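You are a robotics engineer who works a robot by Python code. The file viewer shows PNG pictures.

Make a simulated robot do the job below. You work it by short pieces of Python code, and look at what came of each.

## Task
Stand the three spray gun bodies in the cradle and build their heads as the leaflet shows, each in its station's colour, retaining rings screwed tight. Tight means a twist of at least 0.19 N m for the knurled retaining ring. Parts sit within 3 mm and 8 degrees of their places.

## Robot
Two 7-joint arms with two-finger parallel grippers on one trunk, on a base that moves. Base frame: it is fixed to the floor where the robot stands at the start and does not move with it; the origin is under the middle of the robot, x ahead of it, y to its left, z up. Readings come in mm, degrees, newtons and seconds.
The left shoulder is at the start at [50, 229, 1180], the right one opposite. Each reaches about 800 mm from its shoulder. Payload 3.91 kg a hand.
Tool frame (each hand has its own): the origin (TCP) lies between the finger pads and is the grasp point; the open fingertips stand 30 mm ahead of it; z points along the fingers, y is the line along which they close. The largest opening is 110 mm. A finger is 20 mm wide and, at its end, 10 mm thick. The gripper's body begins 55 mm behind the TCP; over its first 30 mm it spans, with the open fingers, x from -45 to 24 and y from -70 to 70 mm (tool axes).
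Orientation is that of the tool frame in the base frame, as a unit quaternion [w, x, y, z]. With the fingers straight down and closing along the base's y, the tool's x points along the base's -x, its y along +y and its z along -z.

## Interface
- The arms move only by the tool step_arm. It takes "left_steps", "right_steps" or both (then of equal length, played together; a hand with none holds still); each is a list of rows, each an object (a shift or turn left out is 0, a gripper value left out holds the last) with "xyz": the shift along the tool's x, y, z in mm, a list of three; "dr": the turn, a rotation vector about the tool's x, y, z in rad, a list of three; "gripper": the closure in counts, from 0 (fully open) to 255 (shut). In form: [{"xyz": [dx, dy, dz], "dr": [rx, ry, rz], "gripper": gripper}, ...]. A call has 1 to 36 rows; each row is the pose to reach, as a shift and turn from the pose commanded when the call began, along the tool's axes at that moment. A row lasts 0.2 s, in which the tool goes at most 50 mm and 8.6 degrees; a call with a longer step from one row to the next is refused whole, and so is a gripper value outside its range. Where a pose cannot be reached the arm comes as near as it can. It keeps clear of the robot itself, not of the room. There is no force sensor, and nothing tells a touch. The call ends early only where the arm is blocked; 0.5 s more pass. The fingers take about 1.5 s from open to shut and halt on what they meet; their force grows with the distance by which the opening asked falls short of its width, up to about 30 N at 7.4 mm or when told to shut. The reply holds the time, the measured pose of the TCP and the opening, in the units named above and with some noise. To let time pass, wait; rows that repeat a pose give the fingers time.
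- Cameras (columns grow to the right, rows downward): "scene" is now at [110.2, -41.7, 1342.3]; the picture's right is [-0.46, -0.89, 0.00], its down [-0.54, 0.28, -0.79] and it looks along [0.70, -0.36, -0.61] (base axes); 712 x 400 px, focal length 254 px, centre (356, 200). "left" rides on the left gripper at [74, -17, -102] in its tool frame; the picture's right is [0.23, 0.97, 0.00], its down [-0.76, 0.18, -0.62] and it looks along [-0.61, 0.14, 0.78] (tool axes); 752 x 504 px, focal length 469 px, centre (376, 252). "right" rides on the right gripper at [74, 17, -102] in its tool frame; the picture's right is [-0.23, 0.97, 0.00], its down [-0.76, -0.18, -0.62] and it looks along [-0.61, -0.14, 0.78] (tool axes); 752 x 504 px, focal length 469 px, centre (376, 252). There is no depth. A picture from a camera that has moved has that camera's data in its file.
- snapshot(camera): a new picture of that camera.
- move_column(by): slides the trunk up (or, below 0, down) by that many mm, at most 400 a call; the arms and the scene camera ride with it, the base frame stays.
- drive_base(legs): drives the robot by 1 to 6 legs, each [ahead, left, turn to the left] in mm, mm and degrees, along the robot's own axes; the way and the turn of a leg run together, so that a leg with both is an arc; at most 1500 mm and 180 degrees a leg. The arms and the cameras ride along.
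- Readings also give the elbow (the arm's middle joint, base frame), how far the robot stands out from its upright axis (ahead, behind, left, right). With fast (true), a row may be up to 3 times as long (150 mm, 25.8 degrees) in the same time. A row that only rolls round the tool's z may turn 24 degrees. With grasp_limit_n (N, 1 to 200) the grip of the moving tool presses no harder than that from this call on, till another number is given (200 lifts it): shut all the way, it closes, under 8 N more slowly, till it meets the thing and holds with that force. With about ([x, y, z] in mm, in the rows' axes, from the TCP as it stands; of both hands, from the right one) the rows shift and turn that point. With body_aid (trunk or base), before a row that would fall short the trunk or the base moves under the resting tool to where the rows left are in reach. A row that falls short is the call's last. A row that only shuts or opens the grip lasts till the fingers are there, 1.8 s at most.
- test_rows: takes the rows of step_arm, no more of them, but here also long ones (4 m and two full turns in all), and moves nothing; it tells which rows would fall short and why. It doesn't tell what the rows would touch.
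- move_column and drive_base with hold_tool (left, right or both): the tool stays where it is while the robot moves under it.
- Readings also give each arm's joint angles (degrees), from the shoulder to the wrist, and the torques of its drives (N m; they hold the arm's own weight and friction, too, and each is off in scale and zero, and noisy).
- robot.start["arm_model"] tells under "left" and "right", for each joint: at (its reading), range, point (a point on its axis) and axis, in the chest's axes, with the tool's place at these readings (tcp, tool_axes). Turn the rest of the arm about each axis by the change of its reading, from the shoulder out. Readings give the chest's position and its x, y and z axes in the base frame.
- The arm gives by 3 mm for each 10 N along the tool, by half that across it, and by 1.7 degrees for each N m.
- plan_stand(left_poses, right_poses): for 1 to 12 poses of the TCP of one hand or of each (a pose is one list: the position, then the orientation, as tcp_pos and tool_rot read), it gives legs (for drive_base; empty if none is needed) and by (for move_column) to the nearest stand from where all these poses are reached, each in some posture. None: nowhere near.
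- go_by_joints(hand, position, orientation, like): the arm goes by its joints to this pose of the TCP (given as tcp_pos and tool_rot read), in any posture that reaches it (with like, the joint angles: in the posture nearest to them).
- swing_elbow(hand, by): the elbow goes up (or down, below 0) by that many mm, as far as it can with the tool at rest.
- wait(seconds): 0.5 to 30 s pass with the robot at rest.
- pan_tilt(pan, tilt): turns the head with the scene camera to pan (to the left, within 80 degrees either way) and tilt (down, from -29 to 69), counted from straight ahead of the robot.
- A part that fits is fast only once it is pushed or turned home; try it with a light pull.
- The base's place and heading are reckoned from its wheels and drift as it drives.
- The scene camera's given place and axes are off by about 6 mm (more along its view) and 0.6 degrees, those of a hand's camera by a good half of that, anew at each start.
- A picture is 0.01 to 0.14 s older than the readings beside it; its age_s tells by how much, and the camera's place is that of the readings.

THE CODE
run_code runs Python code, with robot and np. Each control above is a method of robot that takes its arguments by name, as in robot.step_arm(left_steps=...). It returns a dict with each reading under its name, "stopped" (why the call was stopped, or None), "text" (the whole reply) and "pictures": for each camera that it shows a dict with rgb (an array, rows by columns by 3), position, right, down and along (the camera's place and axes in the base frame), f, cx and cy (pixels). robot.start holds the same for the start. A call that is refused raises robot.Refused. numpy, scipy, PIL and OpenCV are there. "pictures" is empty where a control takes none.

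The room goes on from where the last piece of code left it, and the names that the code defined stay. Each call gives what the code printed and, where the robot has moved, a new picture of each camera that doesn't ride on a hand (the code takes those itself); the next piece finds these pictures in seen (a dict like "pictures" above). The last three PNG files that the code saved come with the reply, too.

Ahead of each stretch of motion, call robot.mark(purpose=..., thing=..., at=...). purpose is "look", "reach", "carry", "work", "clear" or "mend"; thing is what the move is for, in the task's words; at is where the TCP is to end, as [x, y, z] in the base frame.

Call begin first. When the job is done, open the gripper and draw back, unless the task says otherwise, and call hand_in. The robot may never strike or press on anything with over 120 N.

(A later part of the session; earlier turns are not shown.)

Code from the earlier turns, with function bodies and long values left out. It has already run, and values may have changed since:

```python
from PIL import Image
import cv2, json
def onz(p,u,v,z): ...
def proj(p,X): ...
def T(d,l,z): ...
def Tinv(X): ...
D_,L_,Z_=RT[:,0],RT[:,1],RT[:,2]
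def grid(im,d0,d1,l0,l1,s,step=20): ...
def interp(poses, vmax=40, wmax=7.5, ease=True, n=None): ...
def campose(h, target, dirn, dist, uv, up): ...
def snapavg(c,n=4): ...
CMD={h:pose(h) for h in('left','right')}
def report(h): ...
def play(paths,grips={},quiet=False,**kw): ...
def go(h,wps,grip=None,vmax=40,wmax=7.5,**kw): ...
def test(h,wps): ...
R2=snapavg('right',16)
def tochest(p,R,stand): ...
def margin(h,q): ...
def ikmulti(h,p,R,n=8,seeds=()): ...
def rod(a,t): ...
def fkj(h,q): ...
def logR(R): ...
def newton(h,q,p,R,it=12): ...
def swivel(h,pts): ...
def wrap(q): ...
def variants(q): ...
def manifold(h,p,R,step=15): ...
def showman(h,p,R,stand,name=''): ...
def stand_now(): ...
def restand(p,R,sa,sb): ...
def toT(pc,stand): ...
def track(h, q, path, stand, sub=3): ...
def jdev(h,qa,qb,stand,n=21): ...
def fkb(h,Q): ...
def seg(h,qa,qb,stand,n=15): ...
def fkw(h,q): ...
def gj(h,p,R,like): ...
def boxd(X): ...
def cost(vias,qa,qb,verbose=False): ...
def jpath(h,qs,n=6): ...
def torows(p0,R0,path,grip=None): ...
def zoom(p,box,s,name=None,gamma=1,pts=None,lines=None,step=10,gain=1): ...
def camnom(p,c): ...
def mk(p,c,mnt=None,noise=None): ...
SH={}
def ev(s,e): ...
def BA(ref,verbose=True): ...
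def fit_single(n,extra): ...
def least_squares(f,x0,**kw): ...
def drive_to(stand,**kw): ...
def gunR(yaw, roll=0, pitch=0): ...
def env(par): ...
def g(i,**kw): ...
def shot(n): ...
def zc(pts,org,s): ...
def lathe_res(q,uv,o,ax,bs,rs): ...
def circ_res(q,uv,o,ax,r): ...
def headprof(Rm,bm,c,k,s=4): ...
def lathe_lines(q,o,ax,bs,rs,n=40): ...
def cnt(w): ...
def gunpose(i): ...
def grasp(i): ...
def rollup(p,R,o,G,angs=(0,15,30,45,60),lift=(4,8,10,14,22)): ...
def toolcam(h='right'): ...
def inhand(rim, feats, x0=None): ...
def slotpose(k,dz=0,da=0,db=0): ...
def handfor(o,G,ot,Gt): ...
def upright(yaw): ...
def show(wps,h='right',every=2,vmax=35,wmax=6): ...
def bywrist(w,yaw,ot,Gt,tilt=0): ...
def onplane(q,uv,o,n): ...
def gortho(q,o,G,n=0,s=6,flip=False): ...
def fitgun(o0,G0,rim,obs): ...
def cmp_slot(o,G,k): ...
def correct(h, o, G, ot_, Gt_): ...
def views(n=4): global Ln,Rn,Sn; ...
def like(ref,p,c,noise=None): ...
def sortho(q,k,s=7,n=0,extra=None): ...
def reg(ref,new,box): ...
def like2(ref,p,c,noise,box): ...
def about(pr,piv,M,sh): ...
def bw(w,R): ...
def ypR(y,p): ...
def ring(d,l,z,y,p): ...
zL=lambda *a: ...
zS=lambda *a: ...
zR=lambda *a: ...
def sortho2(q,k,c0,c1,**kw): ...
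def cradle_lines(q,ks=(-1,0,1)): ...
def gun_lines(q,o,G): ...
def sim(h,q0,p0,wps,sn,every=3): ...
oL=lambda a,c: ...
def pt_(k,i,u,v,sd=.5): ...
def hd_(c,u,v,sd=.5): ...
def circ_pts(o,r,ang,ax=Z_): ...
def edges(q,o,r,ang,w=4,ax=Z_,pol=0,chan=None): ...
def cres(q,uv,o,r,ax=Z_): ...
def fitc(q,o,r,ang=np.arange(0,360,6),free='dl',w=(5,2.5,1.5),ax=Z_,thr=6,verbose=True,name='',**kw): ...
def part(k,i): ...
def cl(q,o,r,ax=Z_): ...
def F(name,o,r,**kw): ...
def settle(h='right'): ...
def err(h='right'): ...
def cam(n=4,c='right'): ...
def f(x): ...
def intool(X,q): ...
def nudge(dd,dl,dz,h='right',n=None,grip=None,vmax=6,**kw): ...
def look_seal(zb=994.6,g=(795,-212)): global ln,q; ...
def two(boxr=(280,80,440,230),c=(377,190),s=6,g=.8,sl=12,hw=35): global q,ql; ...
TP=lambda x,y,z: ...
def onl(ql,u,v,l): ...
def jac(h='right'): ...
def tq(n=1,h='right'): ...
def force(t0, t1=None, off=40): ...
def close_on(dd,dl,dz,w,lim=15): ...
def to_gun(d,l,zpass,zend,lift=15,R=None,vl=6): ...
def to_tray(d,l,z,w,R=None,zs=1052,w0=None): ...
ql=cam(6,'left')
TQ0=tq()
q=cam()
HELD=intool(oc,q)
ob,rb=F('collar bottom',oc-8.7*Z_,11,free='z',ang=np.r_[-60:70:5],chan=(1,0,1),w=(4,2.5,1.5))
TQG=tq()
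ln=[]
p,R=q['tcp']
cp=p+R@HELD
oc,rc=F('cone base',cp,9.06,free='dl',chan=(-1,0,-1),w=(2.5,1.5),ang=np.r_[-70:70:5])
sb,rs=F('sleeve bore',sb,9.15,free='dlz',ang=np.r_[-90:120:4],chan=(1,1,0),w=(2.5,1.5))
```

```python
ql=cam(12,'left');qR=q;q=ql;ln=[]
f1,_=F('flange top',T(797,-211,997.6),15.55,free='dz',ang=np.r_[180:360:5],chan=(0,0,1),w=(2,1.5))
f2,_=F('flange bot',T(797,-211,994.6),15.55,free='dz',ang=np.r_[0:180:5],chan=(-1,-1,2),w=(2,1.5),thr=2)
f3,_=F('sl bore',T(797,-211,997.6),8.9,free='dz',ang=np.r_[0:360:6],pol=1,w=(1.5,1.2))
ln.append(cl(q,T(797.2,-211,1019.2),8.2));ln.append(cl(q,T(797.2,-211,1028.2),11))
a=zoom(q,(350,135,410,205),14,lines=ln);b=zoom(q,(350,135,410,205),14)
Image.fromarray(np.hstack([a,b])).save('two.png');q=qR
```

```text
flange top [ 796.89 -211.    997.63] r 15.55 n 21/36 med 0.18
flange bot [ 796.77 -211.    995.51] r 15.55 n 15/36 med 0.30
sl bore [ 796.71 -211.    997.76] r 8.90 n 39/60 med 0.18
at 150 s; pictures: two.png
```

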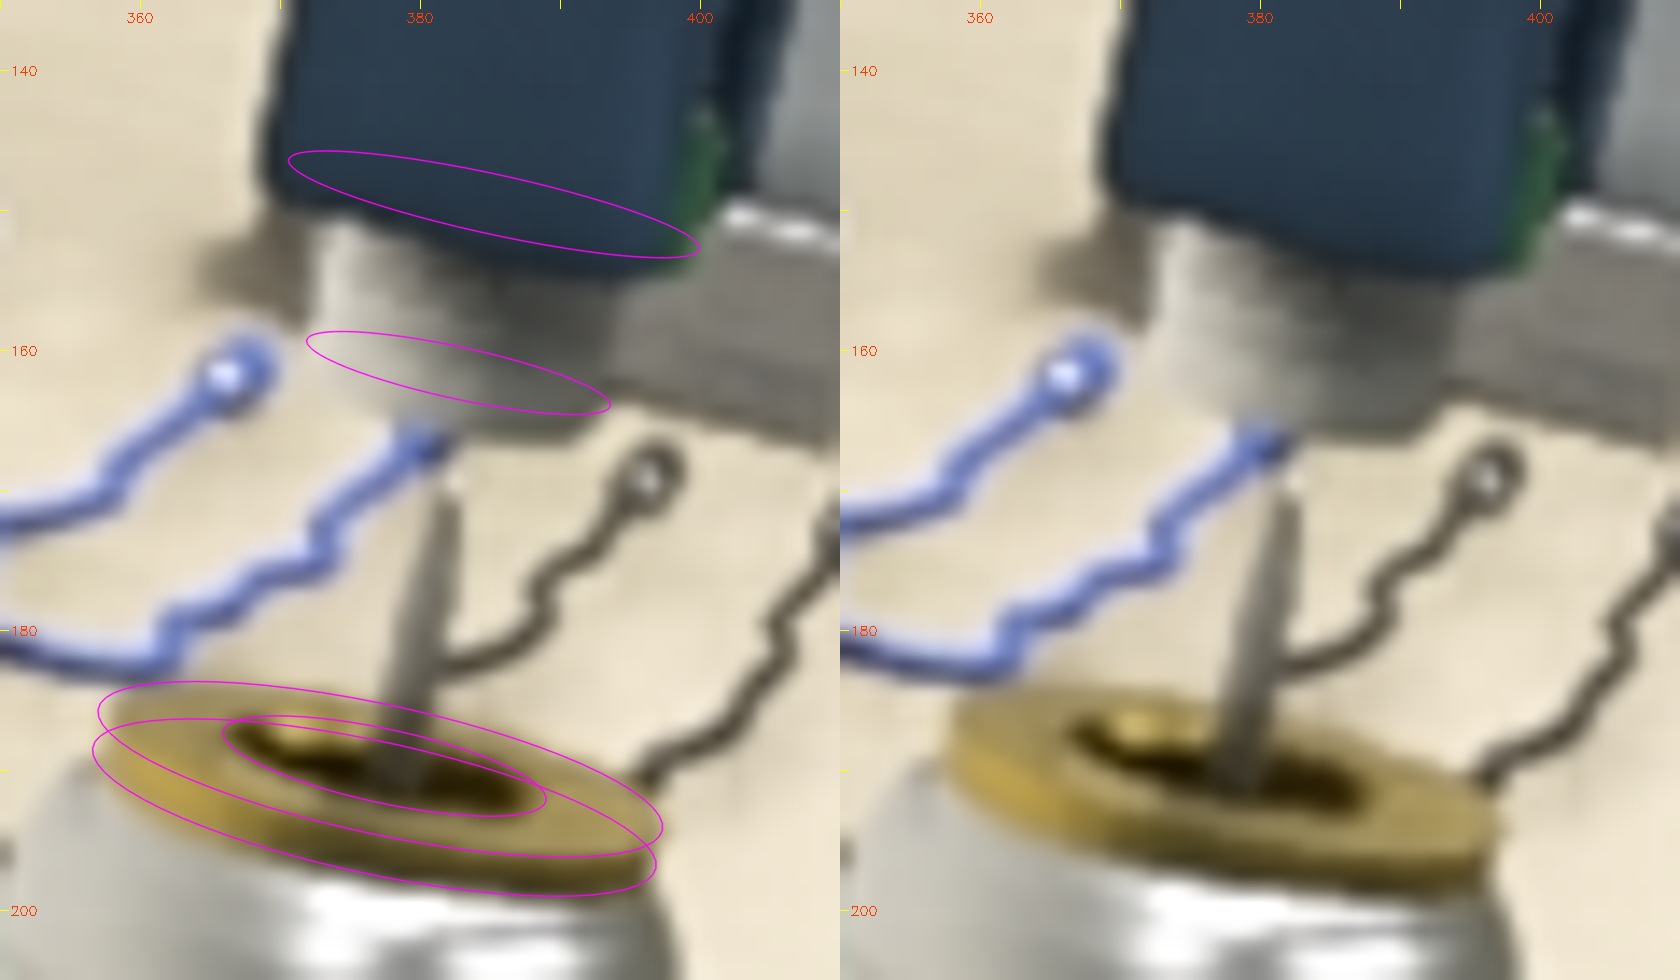

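```python
p,R=CMD['right']
path=interp([(p,R),(p+T(-.7,.15,-6),R),(p+T(-.7,.15,-17),R)],6,ease=False)+interp([(p+T(-.7,.15,-17),R),(p+T(-.7,.15,-29.5),R)],3.2,ease=False)
play({'right':path},quiet=True);settle();report('right');print(force(TQG))
two(boxr=(270,70,450,240),c=(377,180),hw=45,s=5.3)
```

```text
right t=152.3 T [ 795.28 -210.87 1030.  ] meas-cmd [ 0.21 -1.32 -0.5 ] [-0.34 -0.06  0.11] w 21.2 q [110.0, 24.1, -109.0, 91.0, -71.9, 79.7, 56.8] tq [14.1, 1.03, 5.66, -2.27, -0.06, 0.01, 0.21] elb [ 617.58 -448.26 1269.  ] chest 1174.3
[-0.1 -0.1  0.5]
at 152 s; pictures: scene, two.png
```

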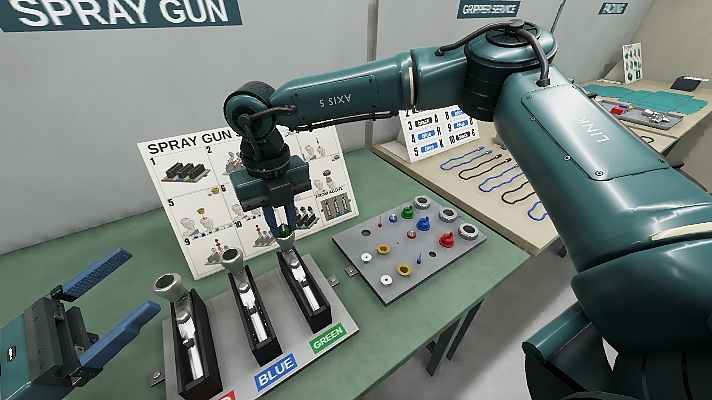

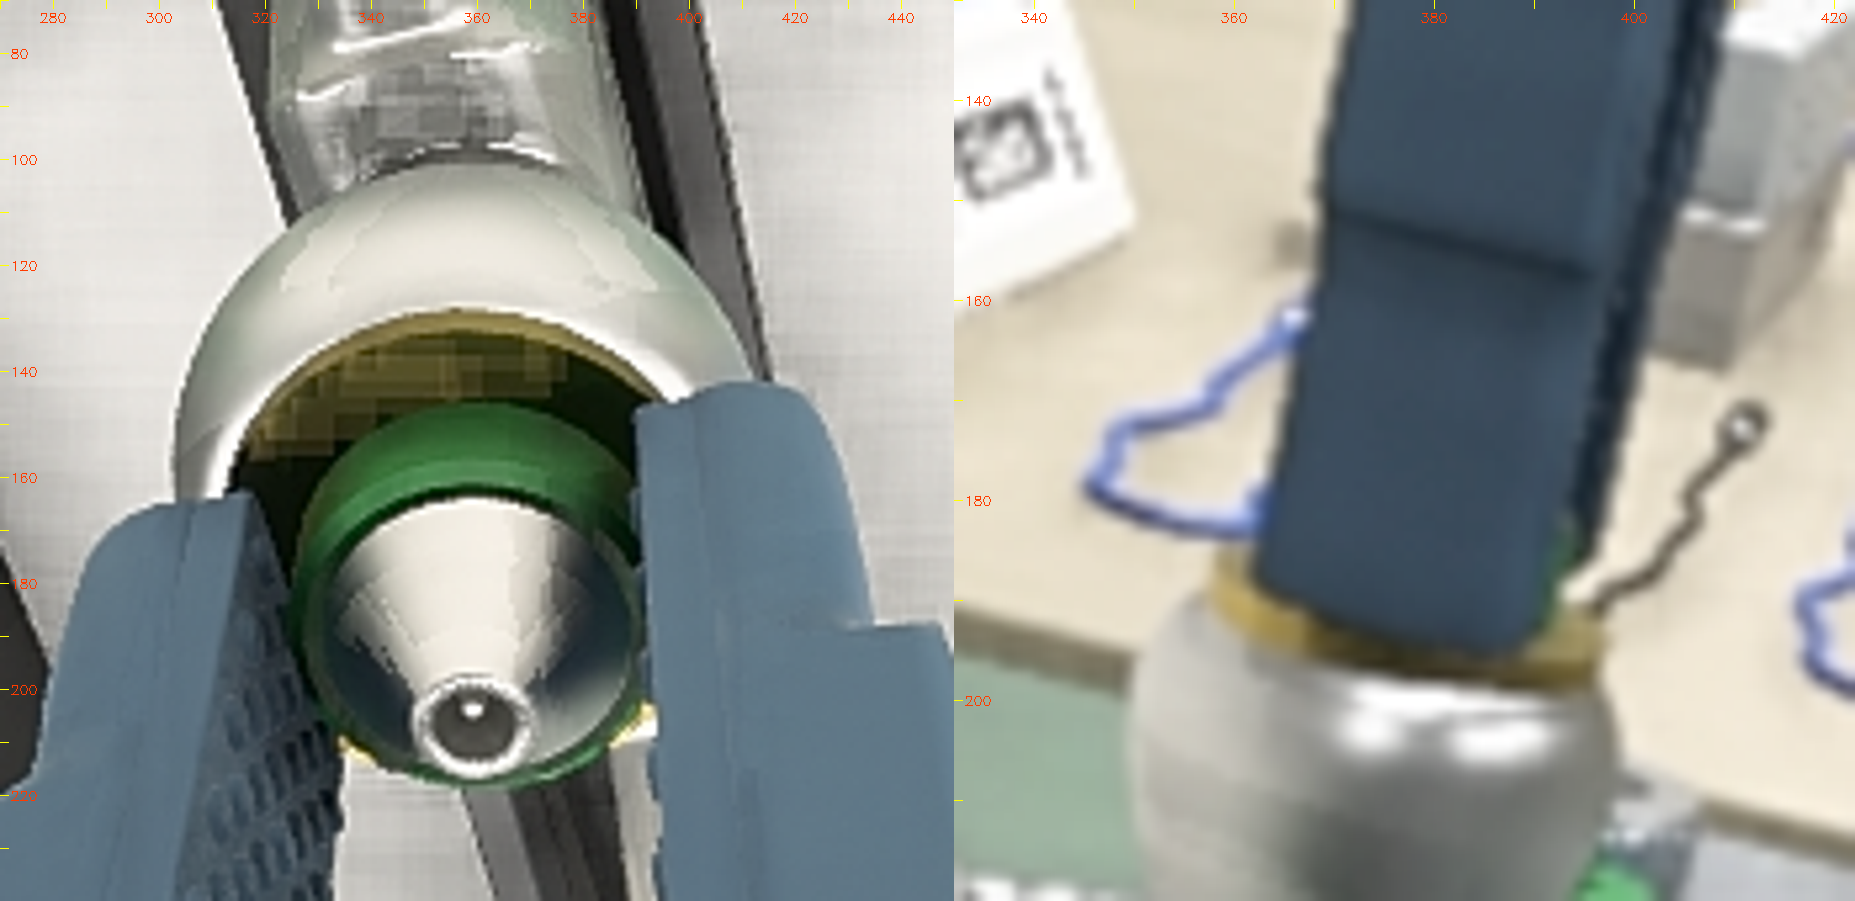

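```python
robot.mark(purpose='work',thing='green nozzle, pressed home',at=[float(x) for x in T(795.2,-210,1028.5)])
nudge(0,0,-2.5,n=2);report('right');print(force(TQG))
robot.mark(purpose='clear',thing='green nozzle',at=[float(x) for x in T(795.2,-210,1031)])
p,R=CMD['right']
play({'right':[(p+T(0,0,2),R),(p+T(0,0,3),R)]},{'right':cnt(36)});print(force(TQG))
two(boxr=(270,70,450,240),c=(377,180),hw=45,s=5.3)
```

```text
right t=152.9 T [ 795.03 -210.75 1029.6 ] meas-cmd [-0.05 -1.2   1.6 ] [-0.21 -0.15  0.11] w 21.2 q [109.9, 24.1, -109.0, 91.2, -72.0, 79.6, 56.9] tq [11.92, 0.17, 4.54, -2.11, -0.21, -0.18, 0.17] elb [ 617.58 -448.26 1269.  ] chest 1174.3
[-1.1 -0.6  5.2]
right t=153.5 T [ 793.5 -210.  1029.6] meas-cmd [-1.57 -0.45 -1.4 ] [-0.21 -0.15  0.11] w 35.8 q [110.0, 24.1, -109.0, 91.3, -72.0, 79.7, 56.9] tq [14.25, 1.44, 5.61, -2.18, -0.01, 0.08, 0.18] elb [ 617.58 -448.26 1269.  ] chest 1174.2
[0.3 0.1 0.3]
at 154 s; pictures: scene, two.png
```

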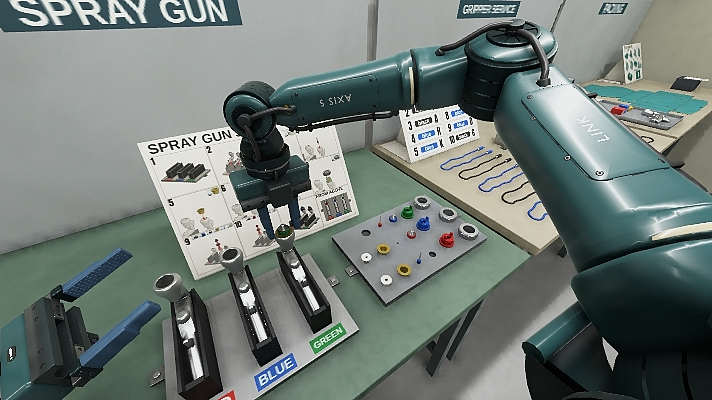

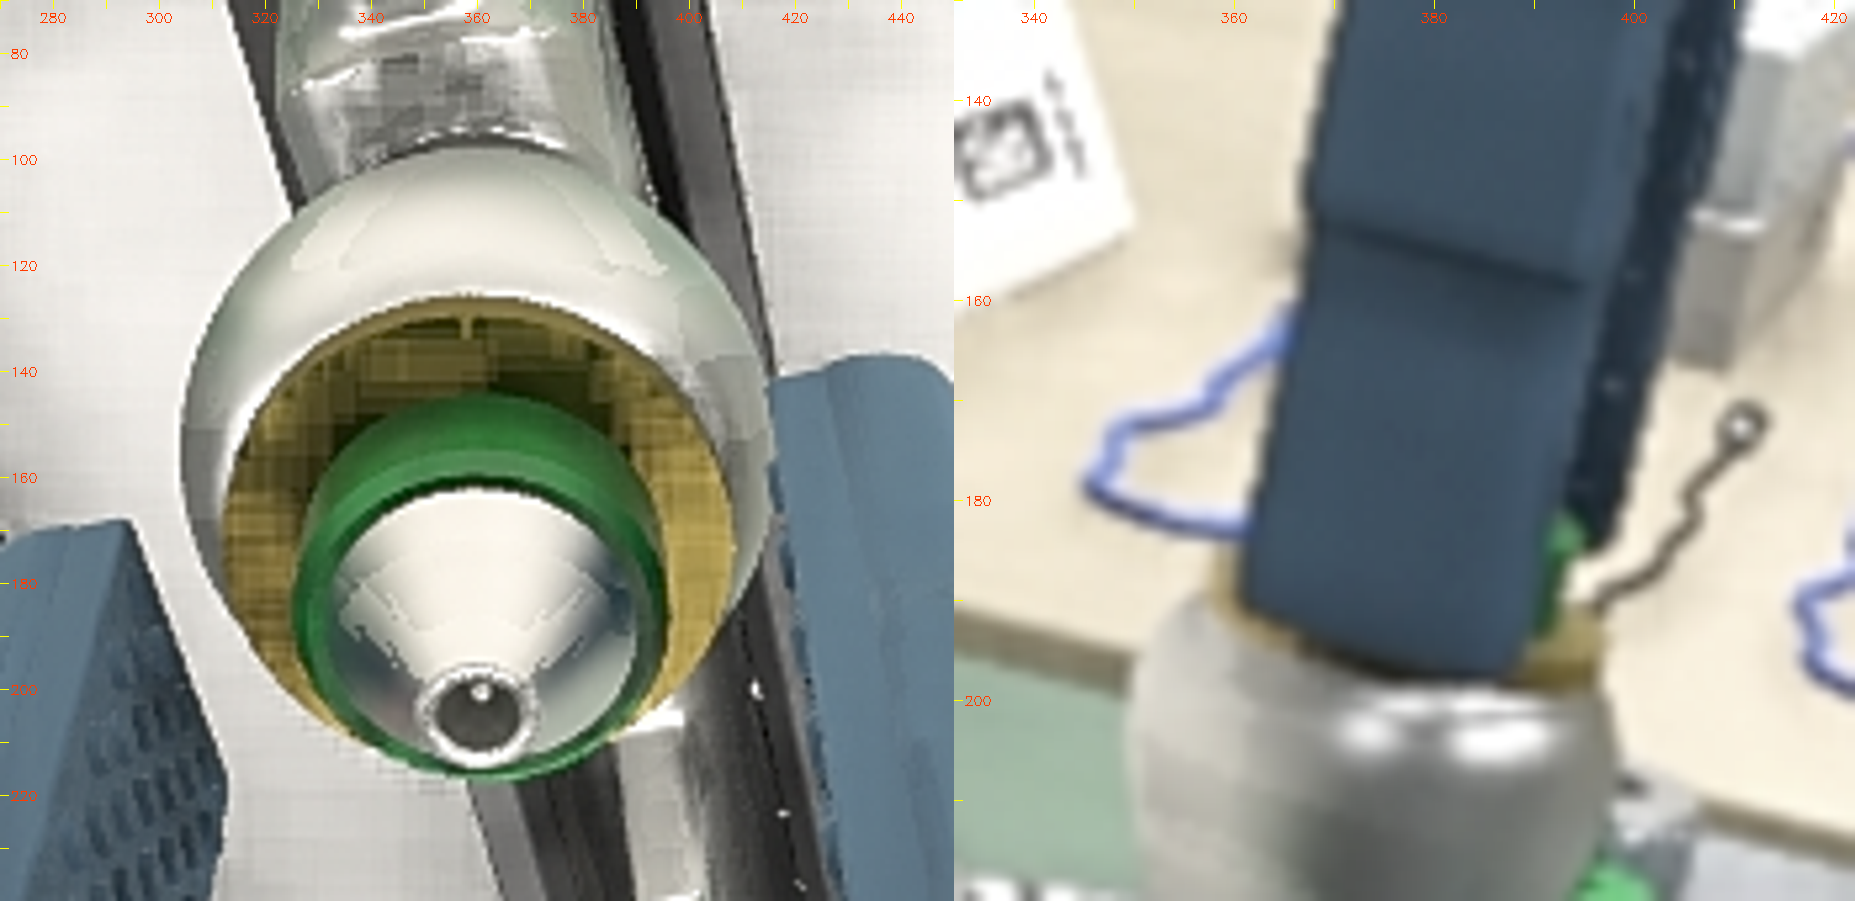

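```python
robot.mark(purpose='reach',thing='green air cap',at=[float(x) for x in T(813.2,-552.2,903)])
to_tray(813,-550.5,926,37)
settle();report('right')
q=cam();ql=cam(6,'left');ln=[]
a=zoom(q,(280,70,450,230),5.6,gamma=.7);b=zoom(ql,(340,155,410,225),12.8)
Image.fromarray(np.hstack([a[:896],b[:896]])).save('two.png')
Image.fromarray(q['rgb']).save('r.png')
```

```text
right t=157.4 T [ 811.52 -552.28  925.6 ] meas-cmd [-1.48 -1.78 -0.4 ] [-0.06 -0.36 -0.  ] w 36.8 q [97.6, 54.8, -114.7, 70.9, -79.6, 73.9, 8.3] tq [13.14, -0.31, 5.35, -1.47, -0.06, 0.0, 0.19] elb [ 522.78 -574.08 1194.7 ] chest 1177.4
at 157 s; pictures: scene, two.png, r.png
```

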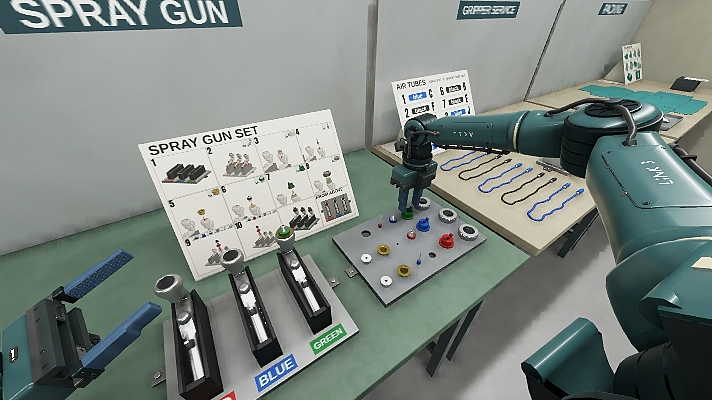

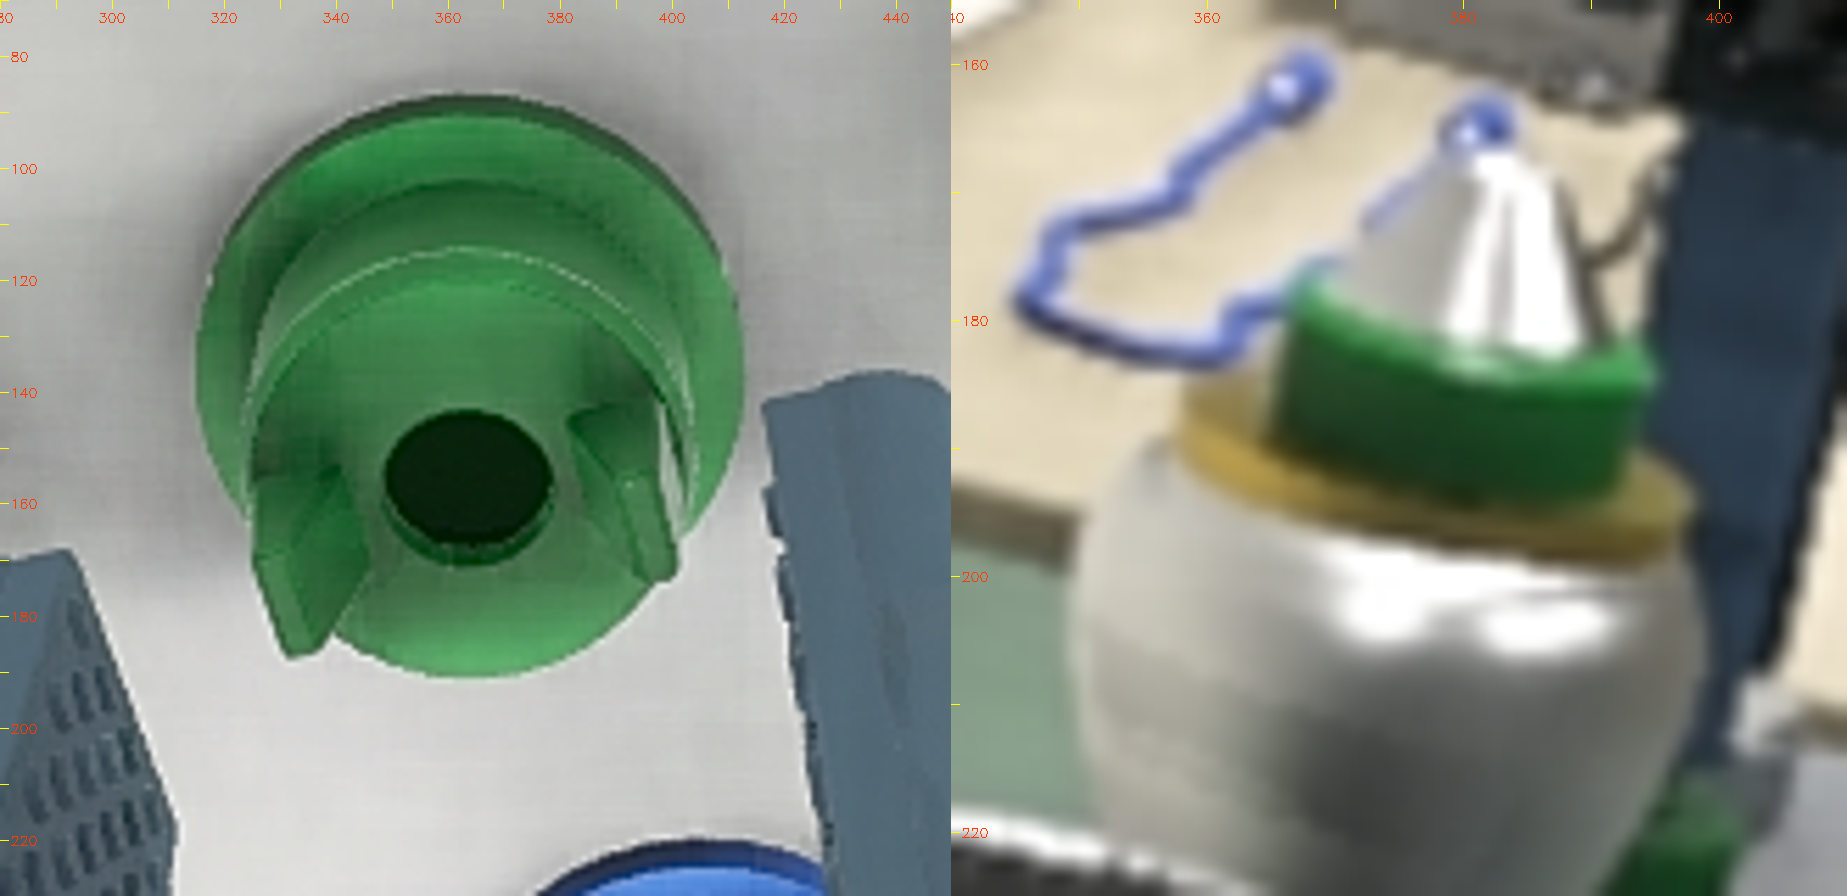

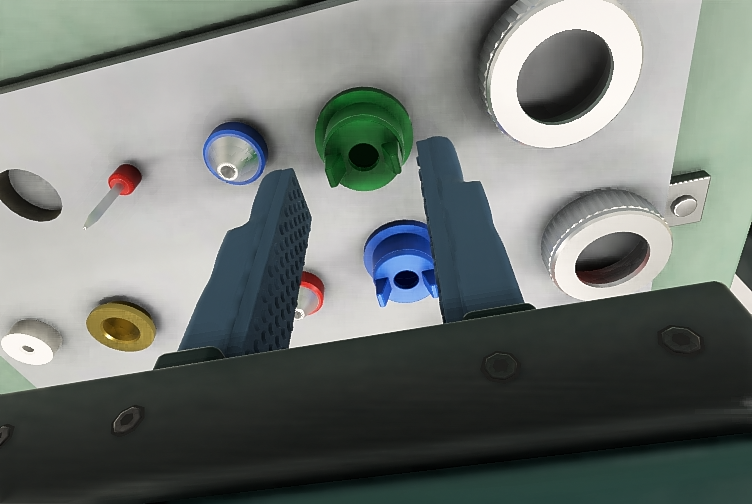

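```python
ln=[];QCAP=q
oh,rh=F('hole',T(812.3,-552.4,883.3),5.15,free='dlr',ang=np.r_[-100:100:5],pol=1,w=(5,2.5,1.5))
oh,rh=F('hole',oh,rh,free='dlr',pol=1,w=(1.5,1.2))
ot,rt=F('top',oh,12.6,free='dlr',ang=np.r_[140:230:4],w=(4,2.5,1.5))
of,rf=F('flange bot',oh-17.5*Z_,18,free='dlr',ang=np.r_[-80:100:4],chan=(1,0,1),w=(4,2.5,1.5))
of2,_=F('flange top',of+2.5*Z_,rf,free='z',ang=np.r_[-50:50:4],chan=(0,-1,0),w=(2.5,1.5))
ob,rb=F('body base',of2,13.8,free='r',ang=np.r_[-50:50:4],chan=(0,1,0),w=(2.5,1.5),thr=2)
ob2,_=F('body top',of2+11*Z_,rb,free='z',ang=np.r_[-50:50:4],chan=(-1,-1,-1),w=(2.5,1.5),thr=2)
A=np.array([(325.2,169),(330.5,168.3),(336.5,186.3),(331,187.5)]);B=np.array([(389.5,156.3),(394.5,155.5),(401,172.5),(396,174)])
for z in (891,893,895):
    a=np.mean([Tinv(onz(q,*u,z)) for u in A],0);b=np.mean([Tinv(onz(q,*u,z)) for u in B],0)
    print(z,a,b,(a+b)/2,'yaw',np.degrees(np.arctan2(-(a-b)[0],(a-b)[1])))
zoom(q,(305,75,425,200),8,'r.png',lines=ln,pts=np.vstack([A,B]),gamma=.7)
o2,_=F('ring2 hole',T(815,-625,881.4),14.4,free='dlr',pol=1,w=(10,5,2.5,1.5))
o1,_=F('ring1 hole',T(745.5,-639,881.4),14.4,free='dlr',pol=1,w=(5,2.5,1.5))
print(intool(oh,q))
```

```text
hole [ 813.11 -553.21  883.3 ] r 5.08 n 37/40 med 0.05
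hole [ 812.95 -553.12  883.3 ] r 5.22 n 56/60 med 0.05
top [ 812.99 -553.13  883.3 ] r 13.08 n 23/23 med 0.03
flange bot [ 812.89 -553.07  865.8 ] r 17.87 n 40/45 med 0.06
flange top [ 812.89 -553.07  869.5 ] r 17.87 n 24/25 med 0.05
body base [ 812.89 -553.07  869.5 ] r 13.98 n 19/25 med 0.08
body top [ 812.89 -553.07  880.07] r 13.98 n 23/25 med 0.05
891 [ 812.01 -541.92  891.  ] [ 811.94 -563.5   891.  ] [ 811.97 -552.71  891.  ] yaw -0.1966644785168347
893 [ 813.05 -542.37  893.  ] [ 812.97 -563.64  893.  ] [ 813.01 -553.    893.  ] yaw -0.1966644785163457
895 [ 814.08 -542.82  895.  ] [ 814.01 -563.77  895.  ] [ 814.05 -553.3   895.  ] yaw -0.19666447851615182
ring2 hole [ 816.5  -623.72  881.4 ] r 15.87 n 5/60 med 0.14
ring1 hole [ 745.02 -639.39  881.4 ] r 14.48 n 60/60 med 0.03
[ 1.17  0.8  42.31]
at 157 s; pictures: r.png
```

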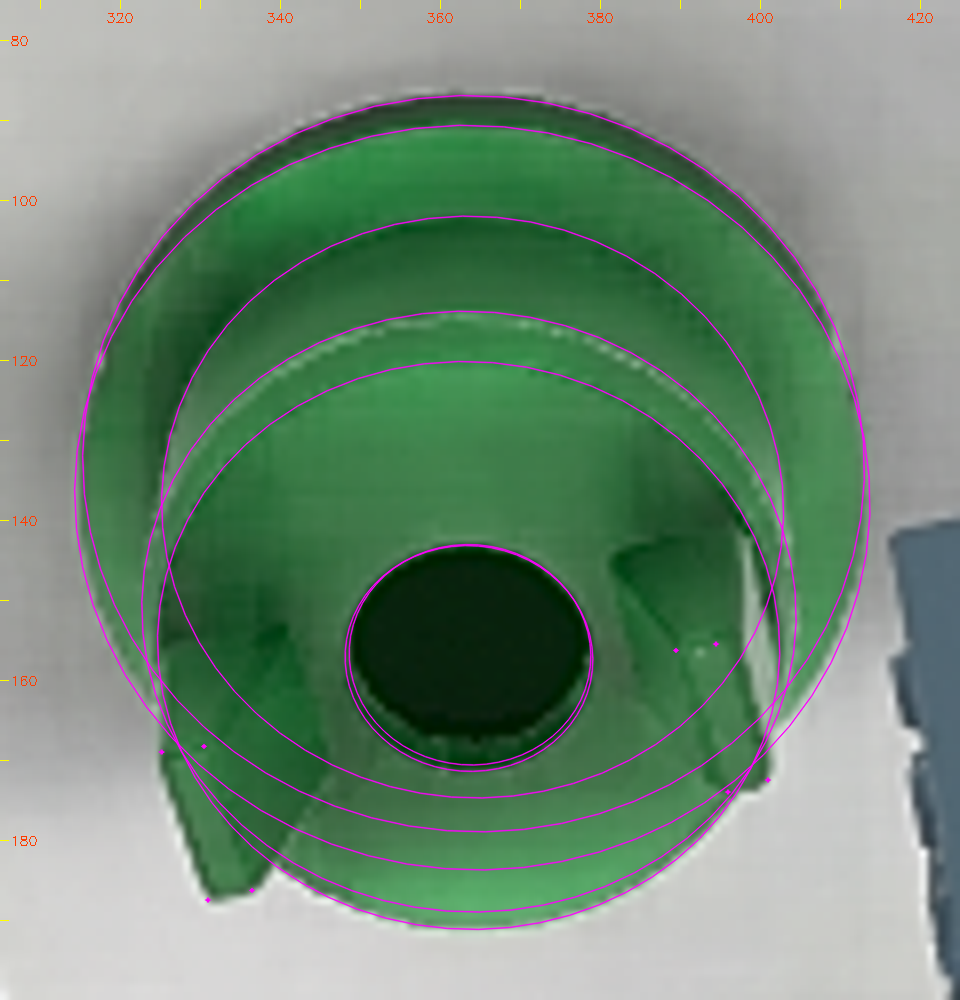

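```python
qsave=q
up=T(np.sin(np.radians(29)),0,np.cos(np.radians(29)))
O=T(908.8,-26.5,857.4)
def rect(qq,l0,l1,h0,h1,s):
    ls=np.arange(l0,l1,1/s);hs=np.arange(h1,h0,-1/s)
    X=O[None,None]-ls[None,:,None]*L_+hs[:,None,None]*up
    uv=proj(qq,X).astype(np.float32)
    return cv2.remap(qq['rgb'],uv[...,0]-.5,uv[...,1]-.5,cv2.INTER_CUBIC)
c=O-375*L_+50*up
best=[]
for n in SH:
    qq=shot(n);uv=proj(qq,c);dist=(c-qq['position'])@qq['along']
    if dist>0 and 0<uv[0]<qq['rgb'].shape[1] and 0<uv[1]<qq['rgb'].shape[0]:
        a=np.linalg.norm(proj(qq,c-L_)-uv);b=np.linalg.norm(proj(qq,c+up)-uv);best.append((min(a,b),n,uv))
best.sort(key=lambda x:-x[0]);print(best[:8])
ims=[rect(shot(n),215,440,0,190,4) for _,n,_ in best[:2]]
Image.fromarray(np.hstack(ims)).save('two.png')
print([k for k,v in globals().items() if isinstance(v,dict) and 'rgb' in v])
```

```text
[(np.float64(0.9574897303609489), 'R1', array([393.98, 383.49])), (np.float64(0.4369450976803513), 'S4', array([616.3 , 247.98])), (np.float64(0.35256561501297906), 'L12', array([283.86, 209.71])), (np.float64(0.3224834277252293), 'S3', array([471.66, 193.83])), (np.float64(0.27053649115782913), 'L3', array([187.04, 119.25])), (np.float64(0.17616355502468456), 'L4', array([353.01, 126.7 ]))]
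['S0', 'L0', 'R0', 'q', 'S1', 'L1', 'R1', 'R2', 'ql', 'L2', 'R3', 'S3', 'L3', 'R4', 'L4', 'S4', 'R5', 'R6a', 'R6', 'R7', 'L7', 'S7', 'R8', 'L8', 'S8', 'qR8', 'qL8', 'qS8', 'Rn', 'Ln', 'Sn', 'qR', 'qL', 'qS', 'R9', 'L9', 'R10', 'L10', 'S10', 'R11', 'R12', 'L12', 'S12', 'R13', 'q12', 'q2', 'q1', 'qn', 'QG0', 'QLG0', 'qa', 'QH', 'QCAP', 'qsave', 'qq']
at 157 s; pictures: two.png
```

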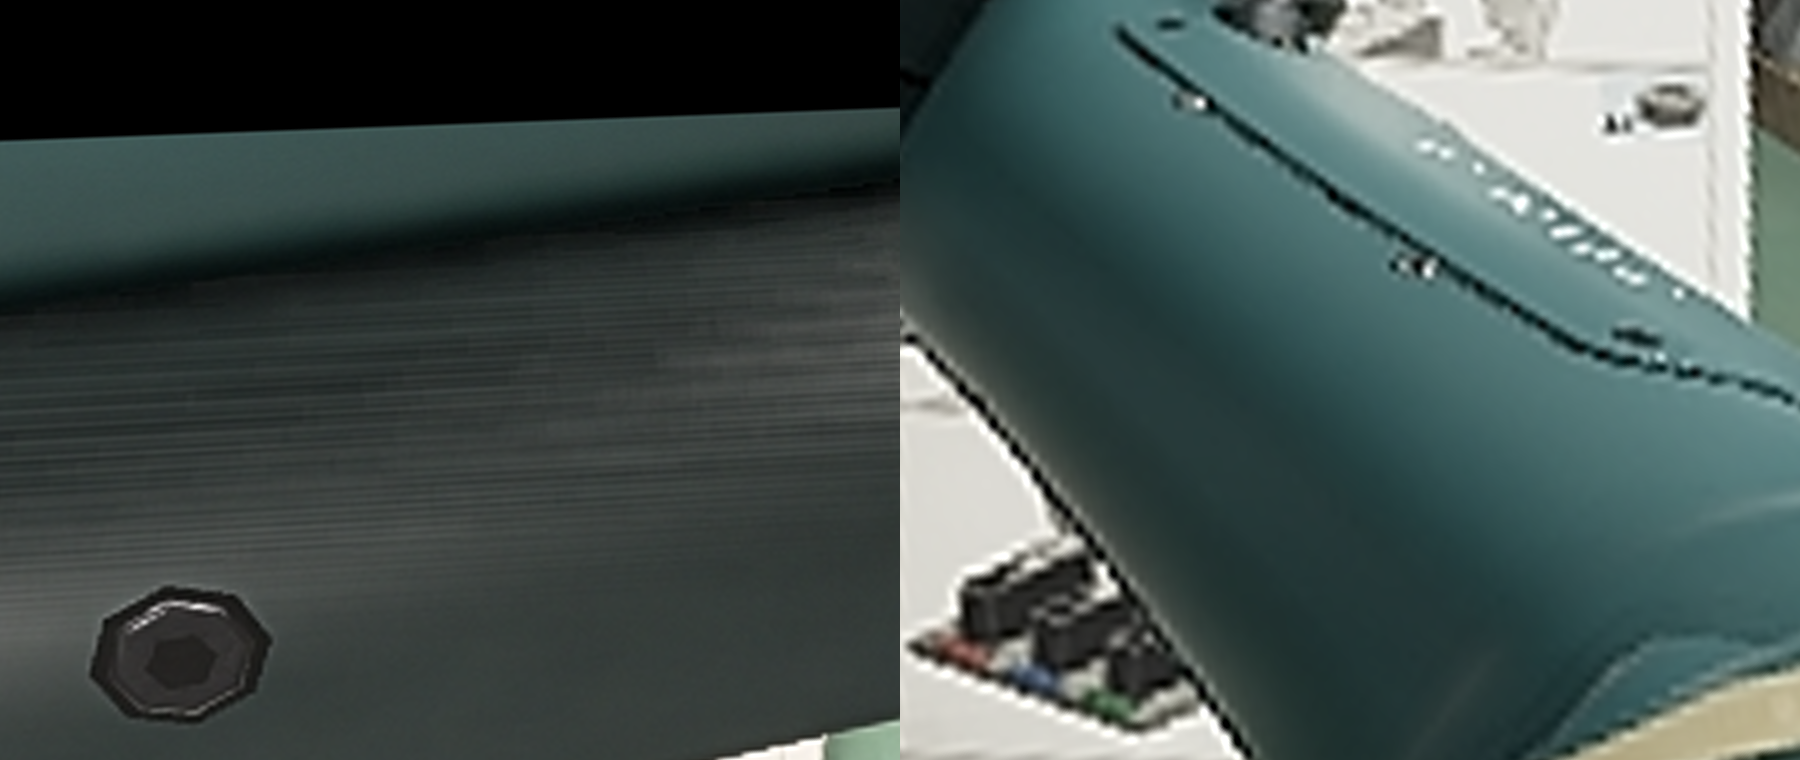

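```python
names=['R0','R1','R2','R3','R4','R5','R6a','R6','R7','R8','R9','R10','R11','R12','L2','L1']
th=[]
for n in names:
    im=cv2.resize(globals()[n]['rgb'],(451,302),interpolation=cv2.INTER_AREA).copy();cv2.putText(im,n,(5,25),0,.9,(255,0,0),2);th.append(im)
Image.fromarray(np.vstack([np.hstack(th[i:i+4]) for i in range(0,16,4)])).save('two.png')
```

```text
at 157 s; pictures: two.png
```

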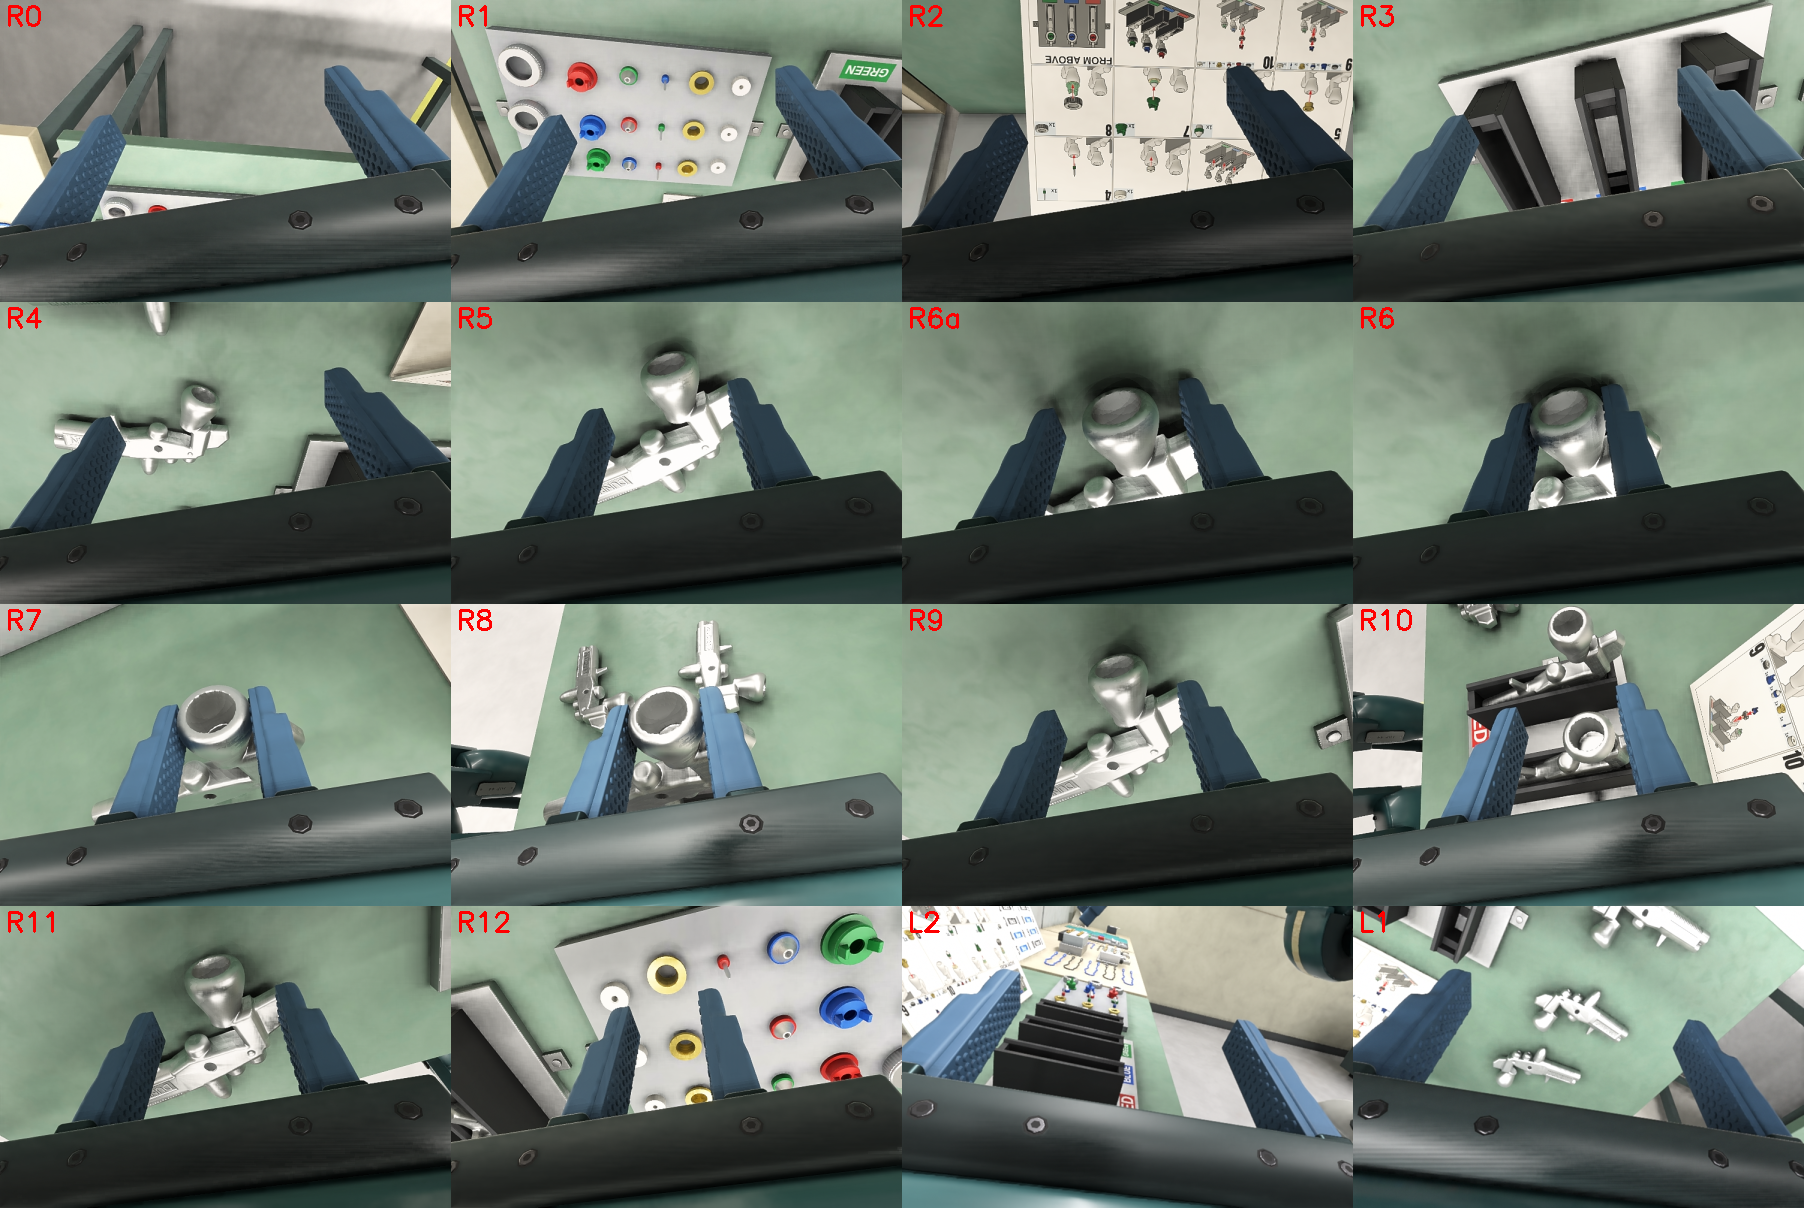

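```python
a=R2['rgb'][::-1,::-1]
H,W=a.shape[:2]
im=Image.fromarray(a[H-230:H,W-500:W-205]).resize((295*5,230*5),Image.BICUBIC);im.save('two.png')
im=Image.fromarray(a[H-85:H-35,W-350:W-225]).resize((125*12,50*12),Image.BICUBIC);im.save('r.png')
```

```text
at 157 s; pictures: two.png, r.png
```

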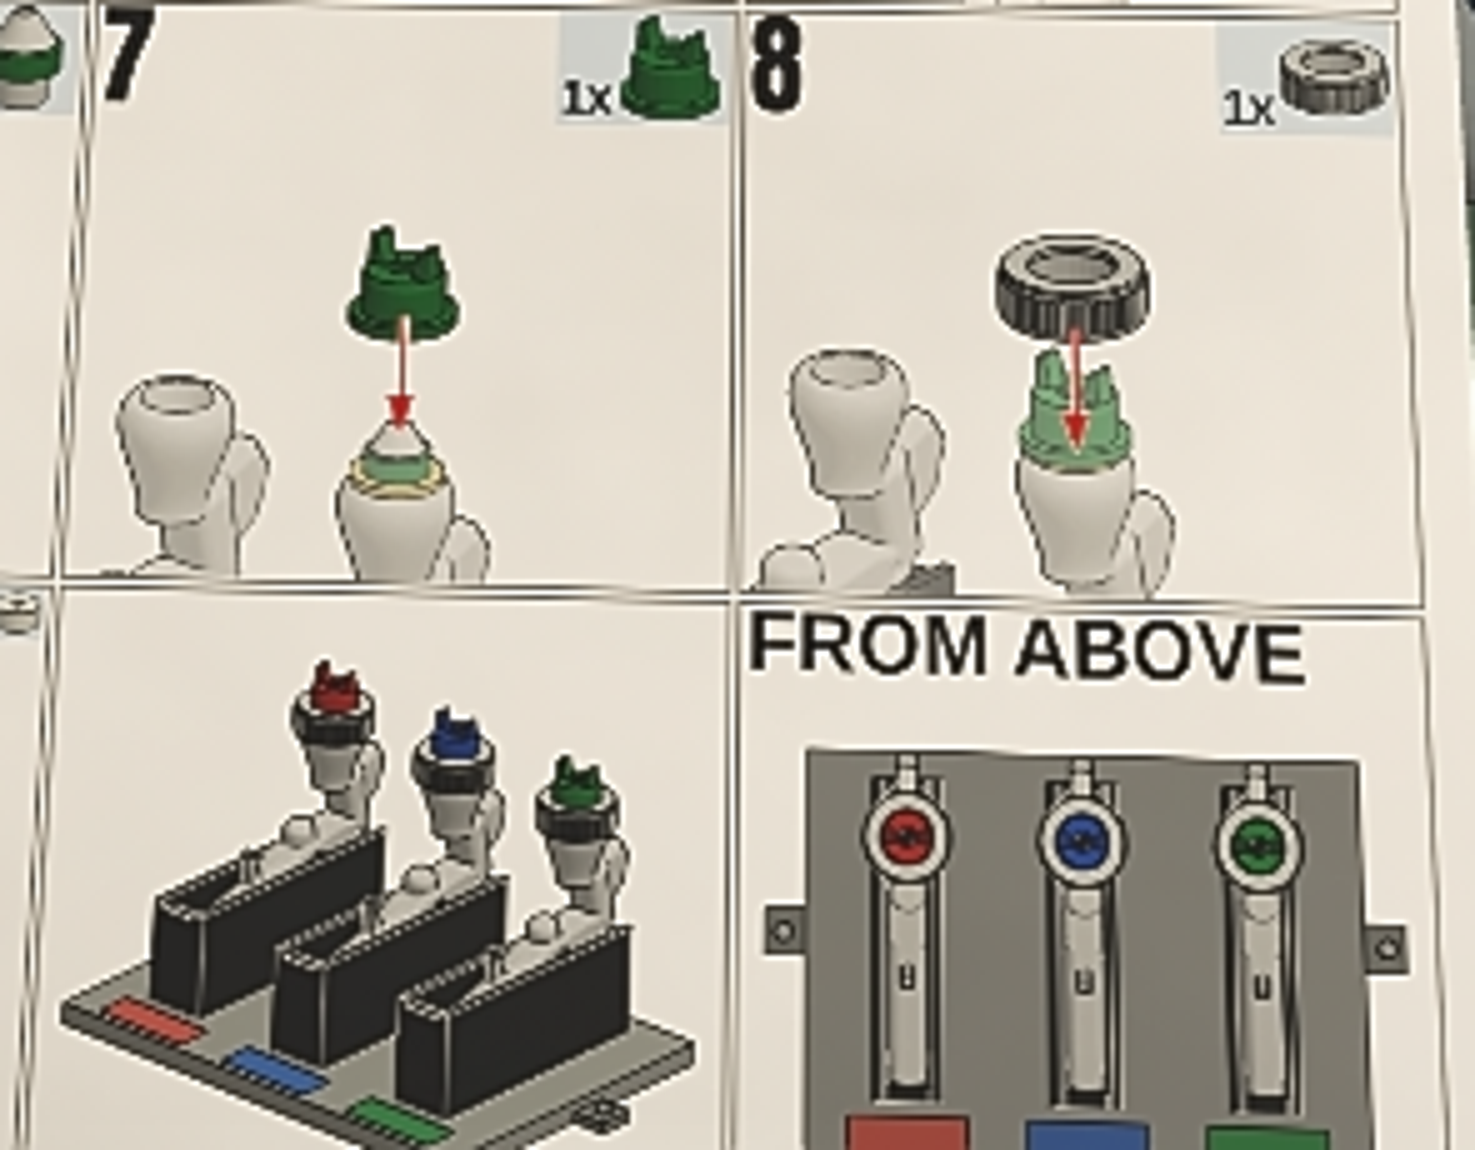

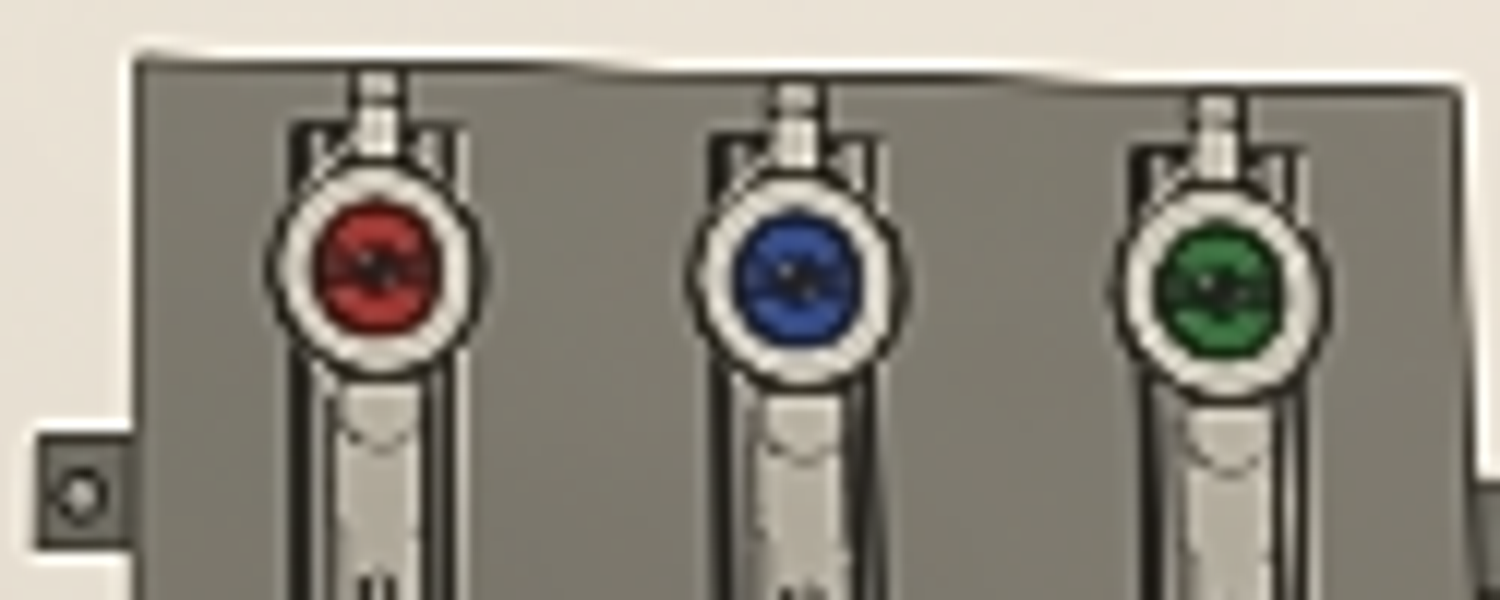

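```python
q=QCAP
r2=onz(q,565,77,881.4);print(Tinv(r2))
o2,_=F('ring2 hole',r2,14.4,free='dlr',pol=1,w=(10,5,2.5,1.5));RING={2:o2,1:o1,0:part('ring',0)}
p,R=CMD['right']
path=interp([(p,R),(p+T(.9,-1.05,-12),R),(p+T(.9,-1.05,-23.8),R)],8,ease=False)
TQ0=tq()
play({'right':path+[path[-1]]},{'right':[cnt(37)]*len(path)+[255]},grasp_limit_n=20);print(force(TQ0))
q=cam();ln=[]
def cap_meas(q,guess):
    oh,rh=F('hole',guess,5.2,free='dl',ang=np.r_[-100:100:5],pol=1,w=(5,2.5,1.5))
    of,rf=F('flange bot',oh-17.5*Z_,17.87,free='dl',ang=np.r_[-50:60:4],chan=(1,0,1),w=(4,2.5,1.5))
    ot,rt=F('top',oh,13.08,free='dl',ang=np.r_[145:225:4],w=(3,2,1.5))
    return oh
oh=cap_meas(q,T(813,-553,883.3));HELD=intool(oh,q);print(HELD)
zoom(q,(290,105,435,255),6.5,'r.png',lines=ln,gamma=.7)
```

```text
[ 824.39 -619.48  881.4 ]
ring2 hole [ 823.46 -619.34  881.4 ] r 14.49 n 60/60 med 0.05
right t=159.3 T [ 813.43 -553.53  902.3 ] meas-cmd [-0.47 -1.98  0.1 ] [-0.08 -0.25 -0.  ] w 27.4 q [94.5, 53.9, -114.7, 69.1, -79.7, 71.2, 7.6] tq [13.01, 0.14, 5.01, -1.48, -0.03, -0.03, 0.19] elb [ 525.03 -567.38 1182.7 ] chest 1177.4
[-0.1  0.   0.9]
hole [ 813.56 -553.37  883.3 ] r 5.20 n 34/40 med 0.04
flange bot [ 813.68 -553.37  865.8 ] r 17.87 n 26/28 med 0.04
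top [ 813.49 -553.37  883.3 ] r 13.08 n 20/20 med 0.05
[ 0.05 -0.19 19.  ]
at 159 s; pictures: scene, r.png
```

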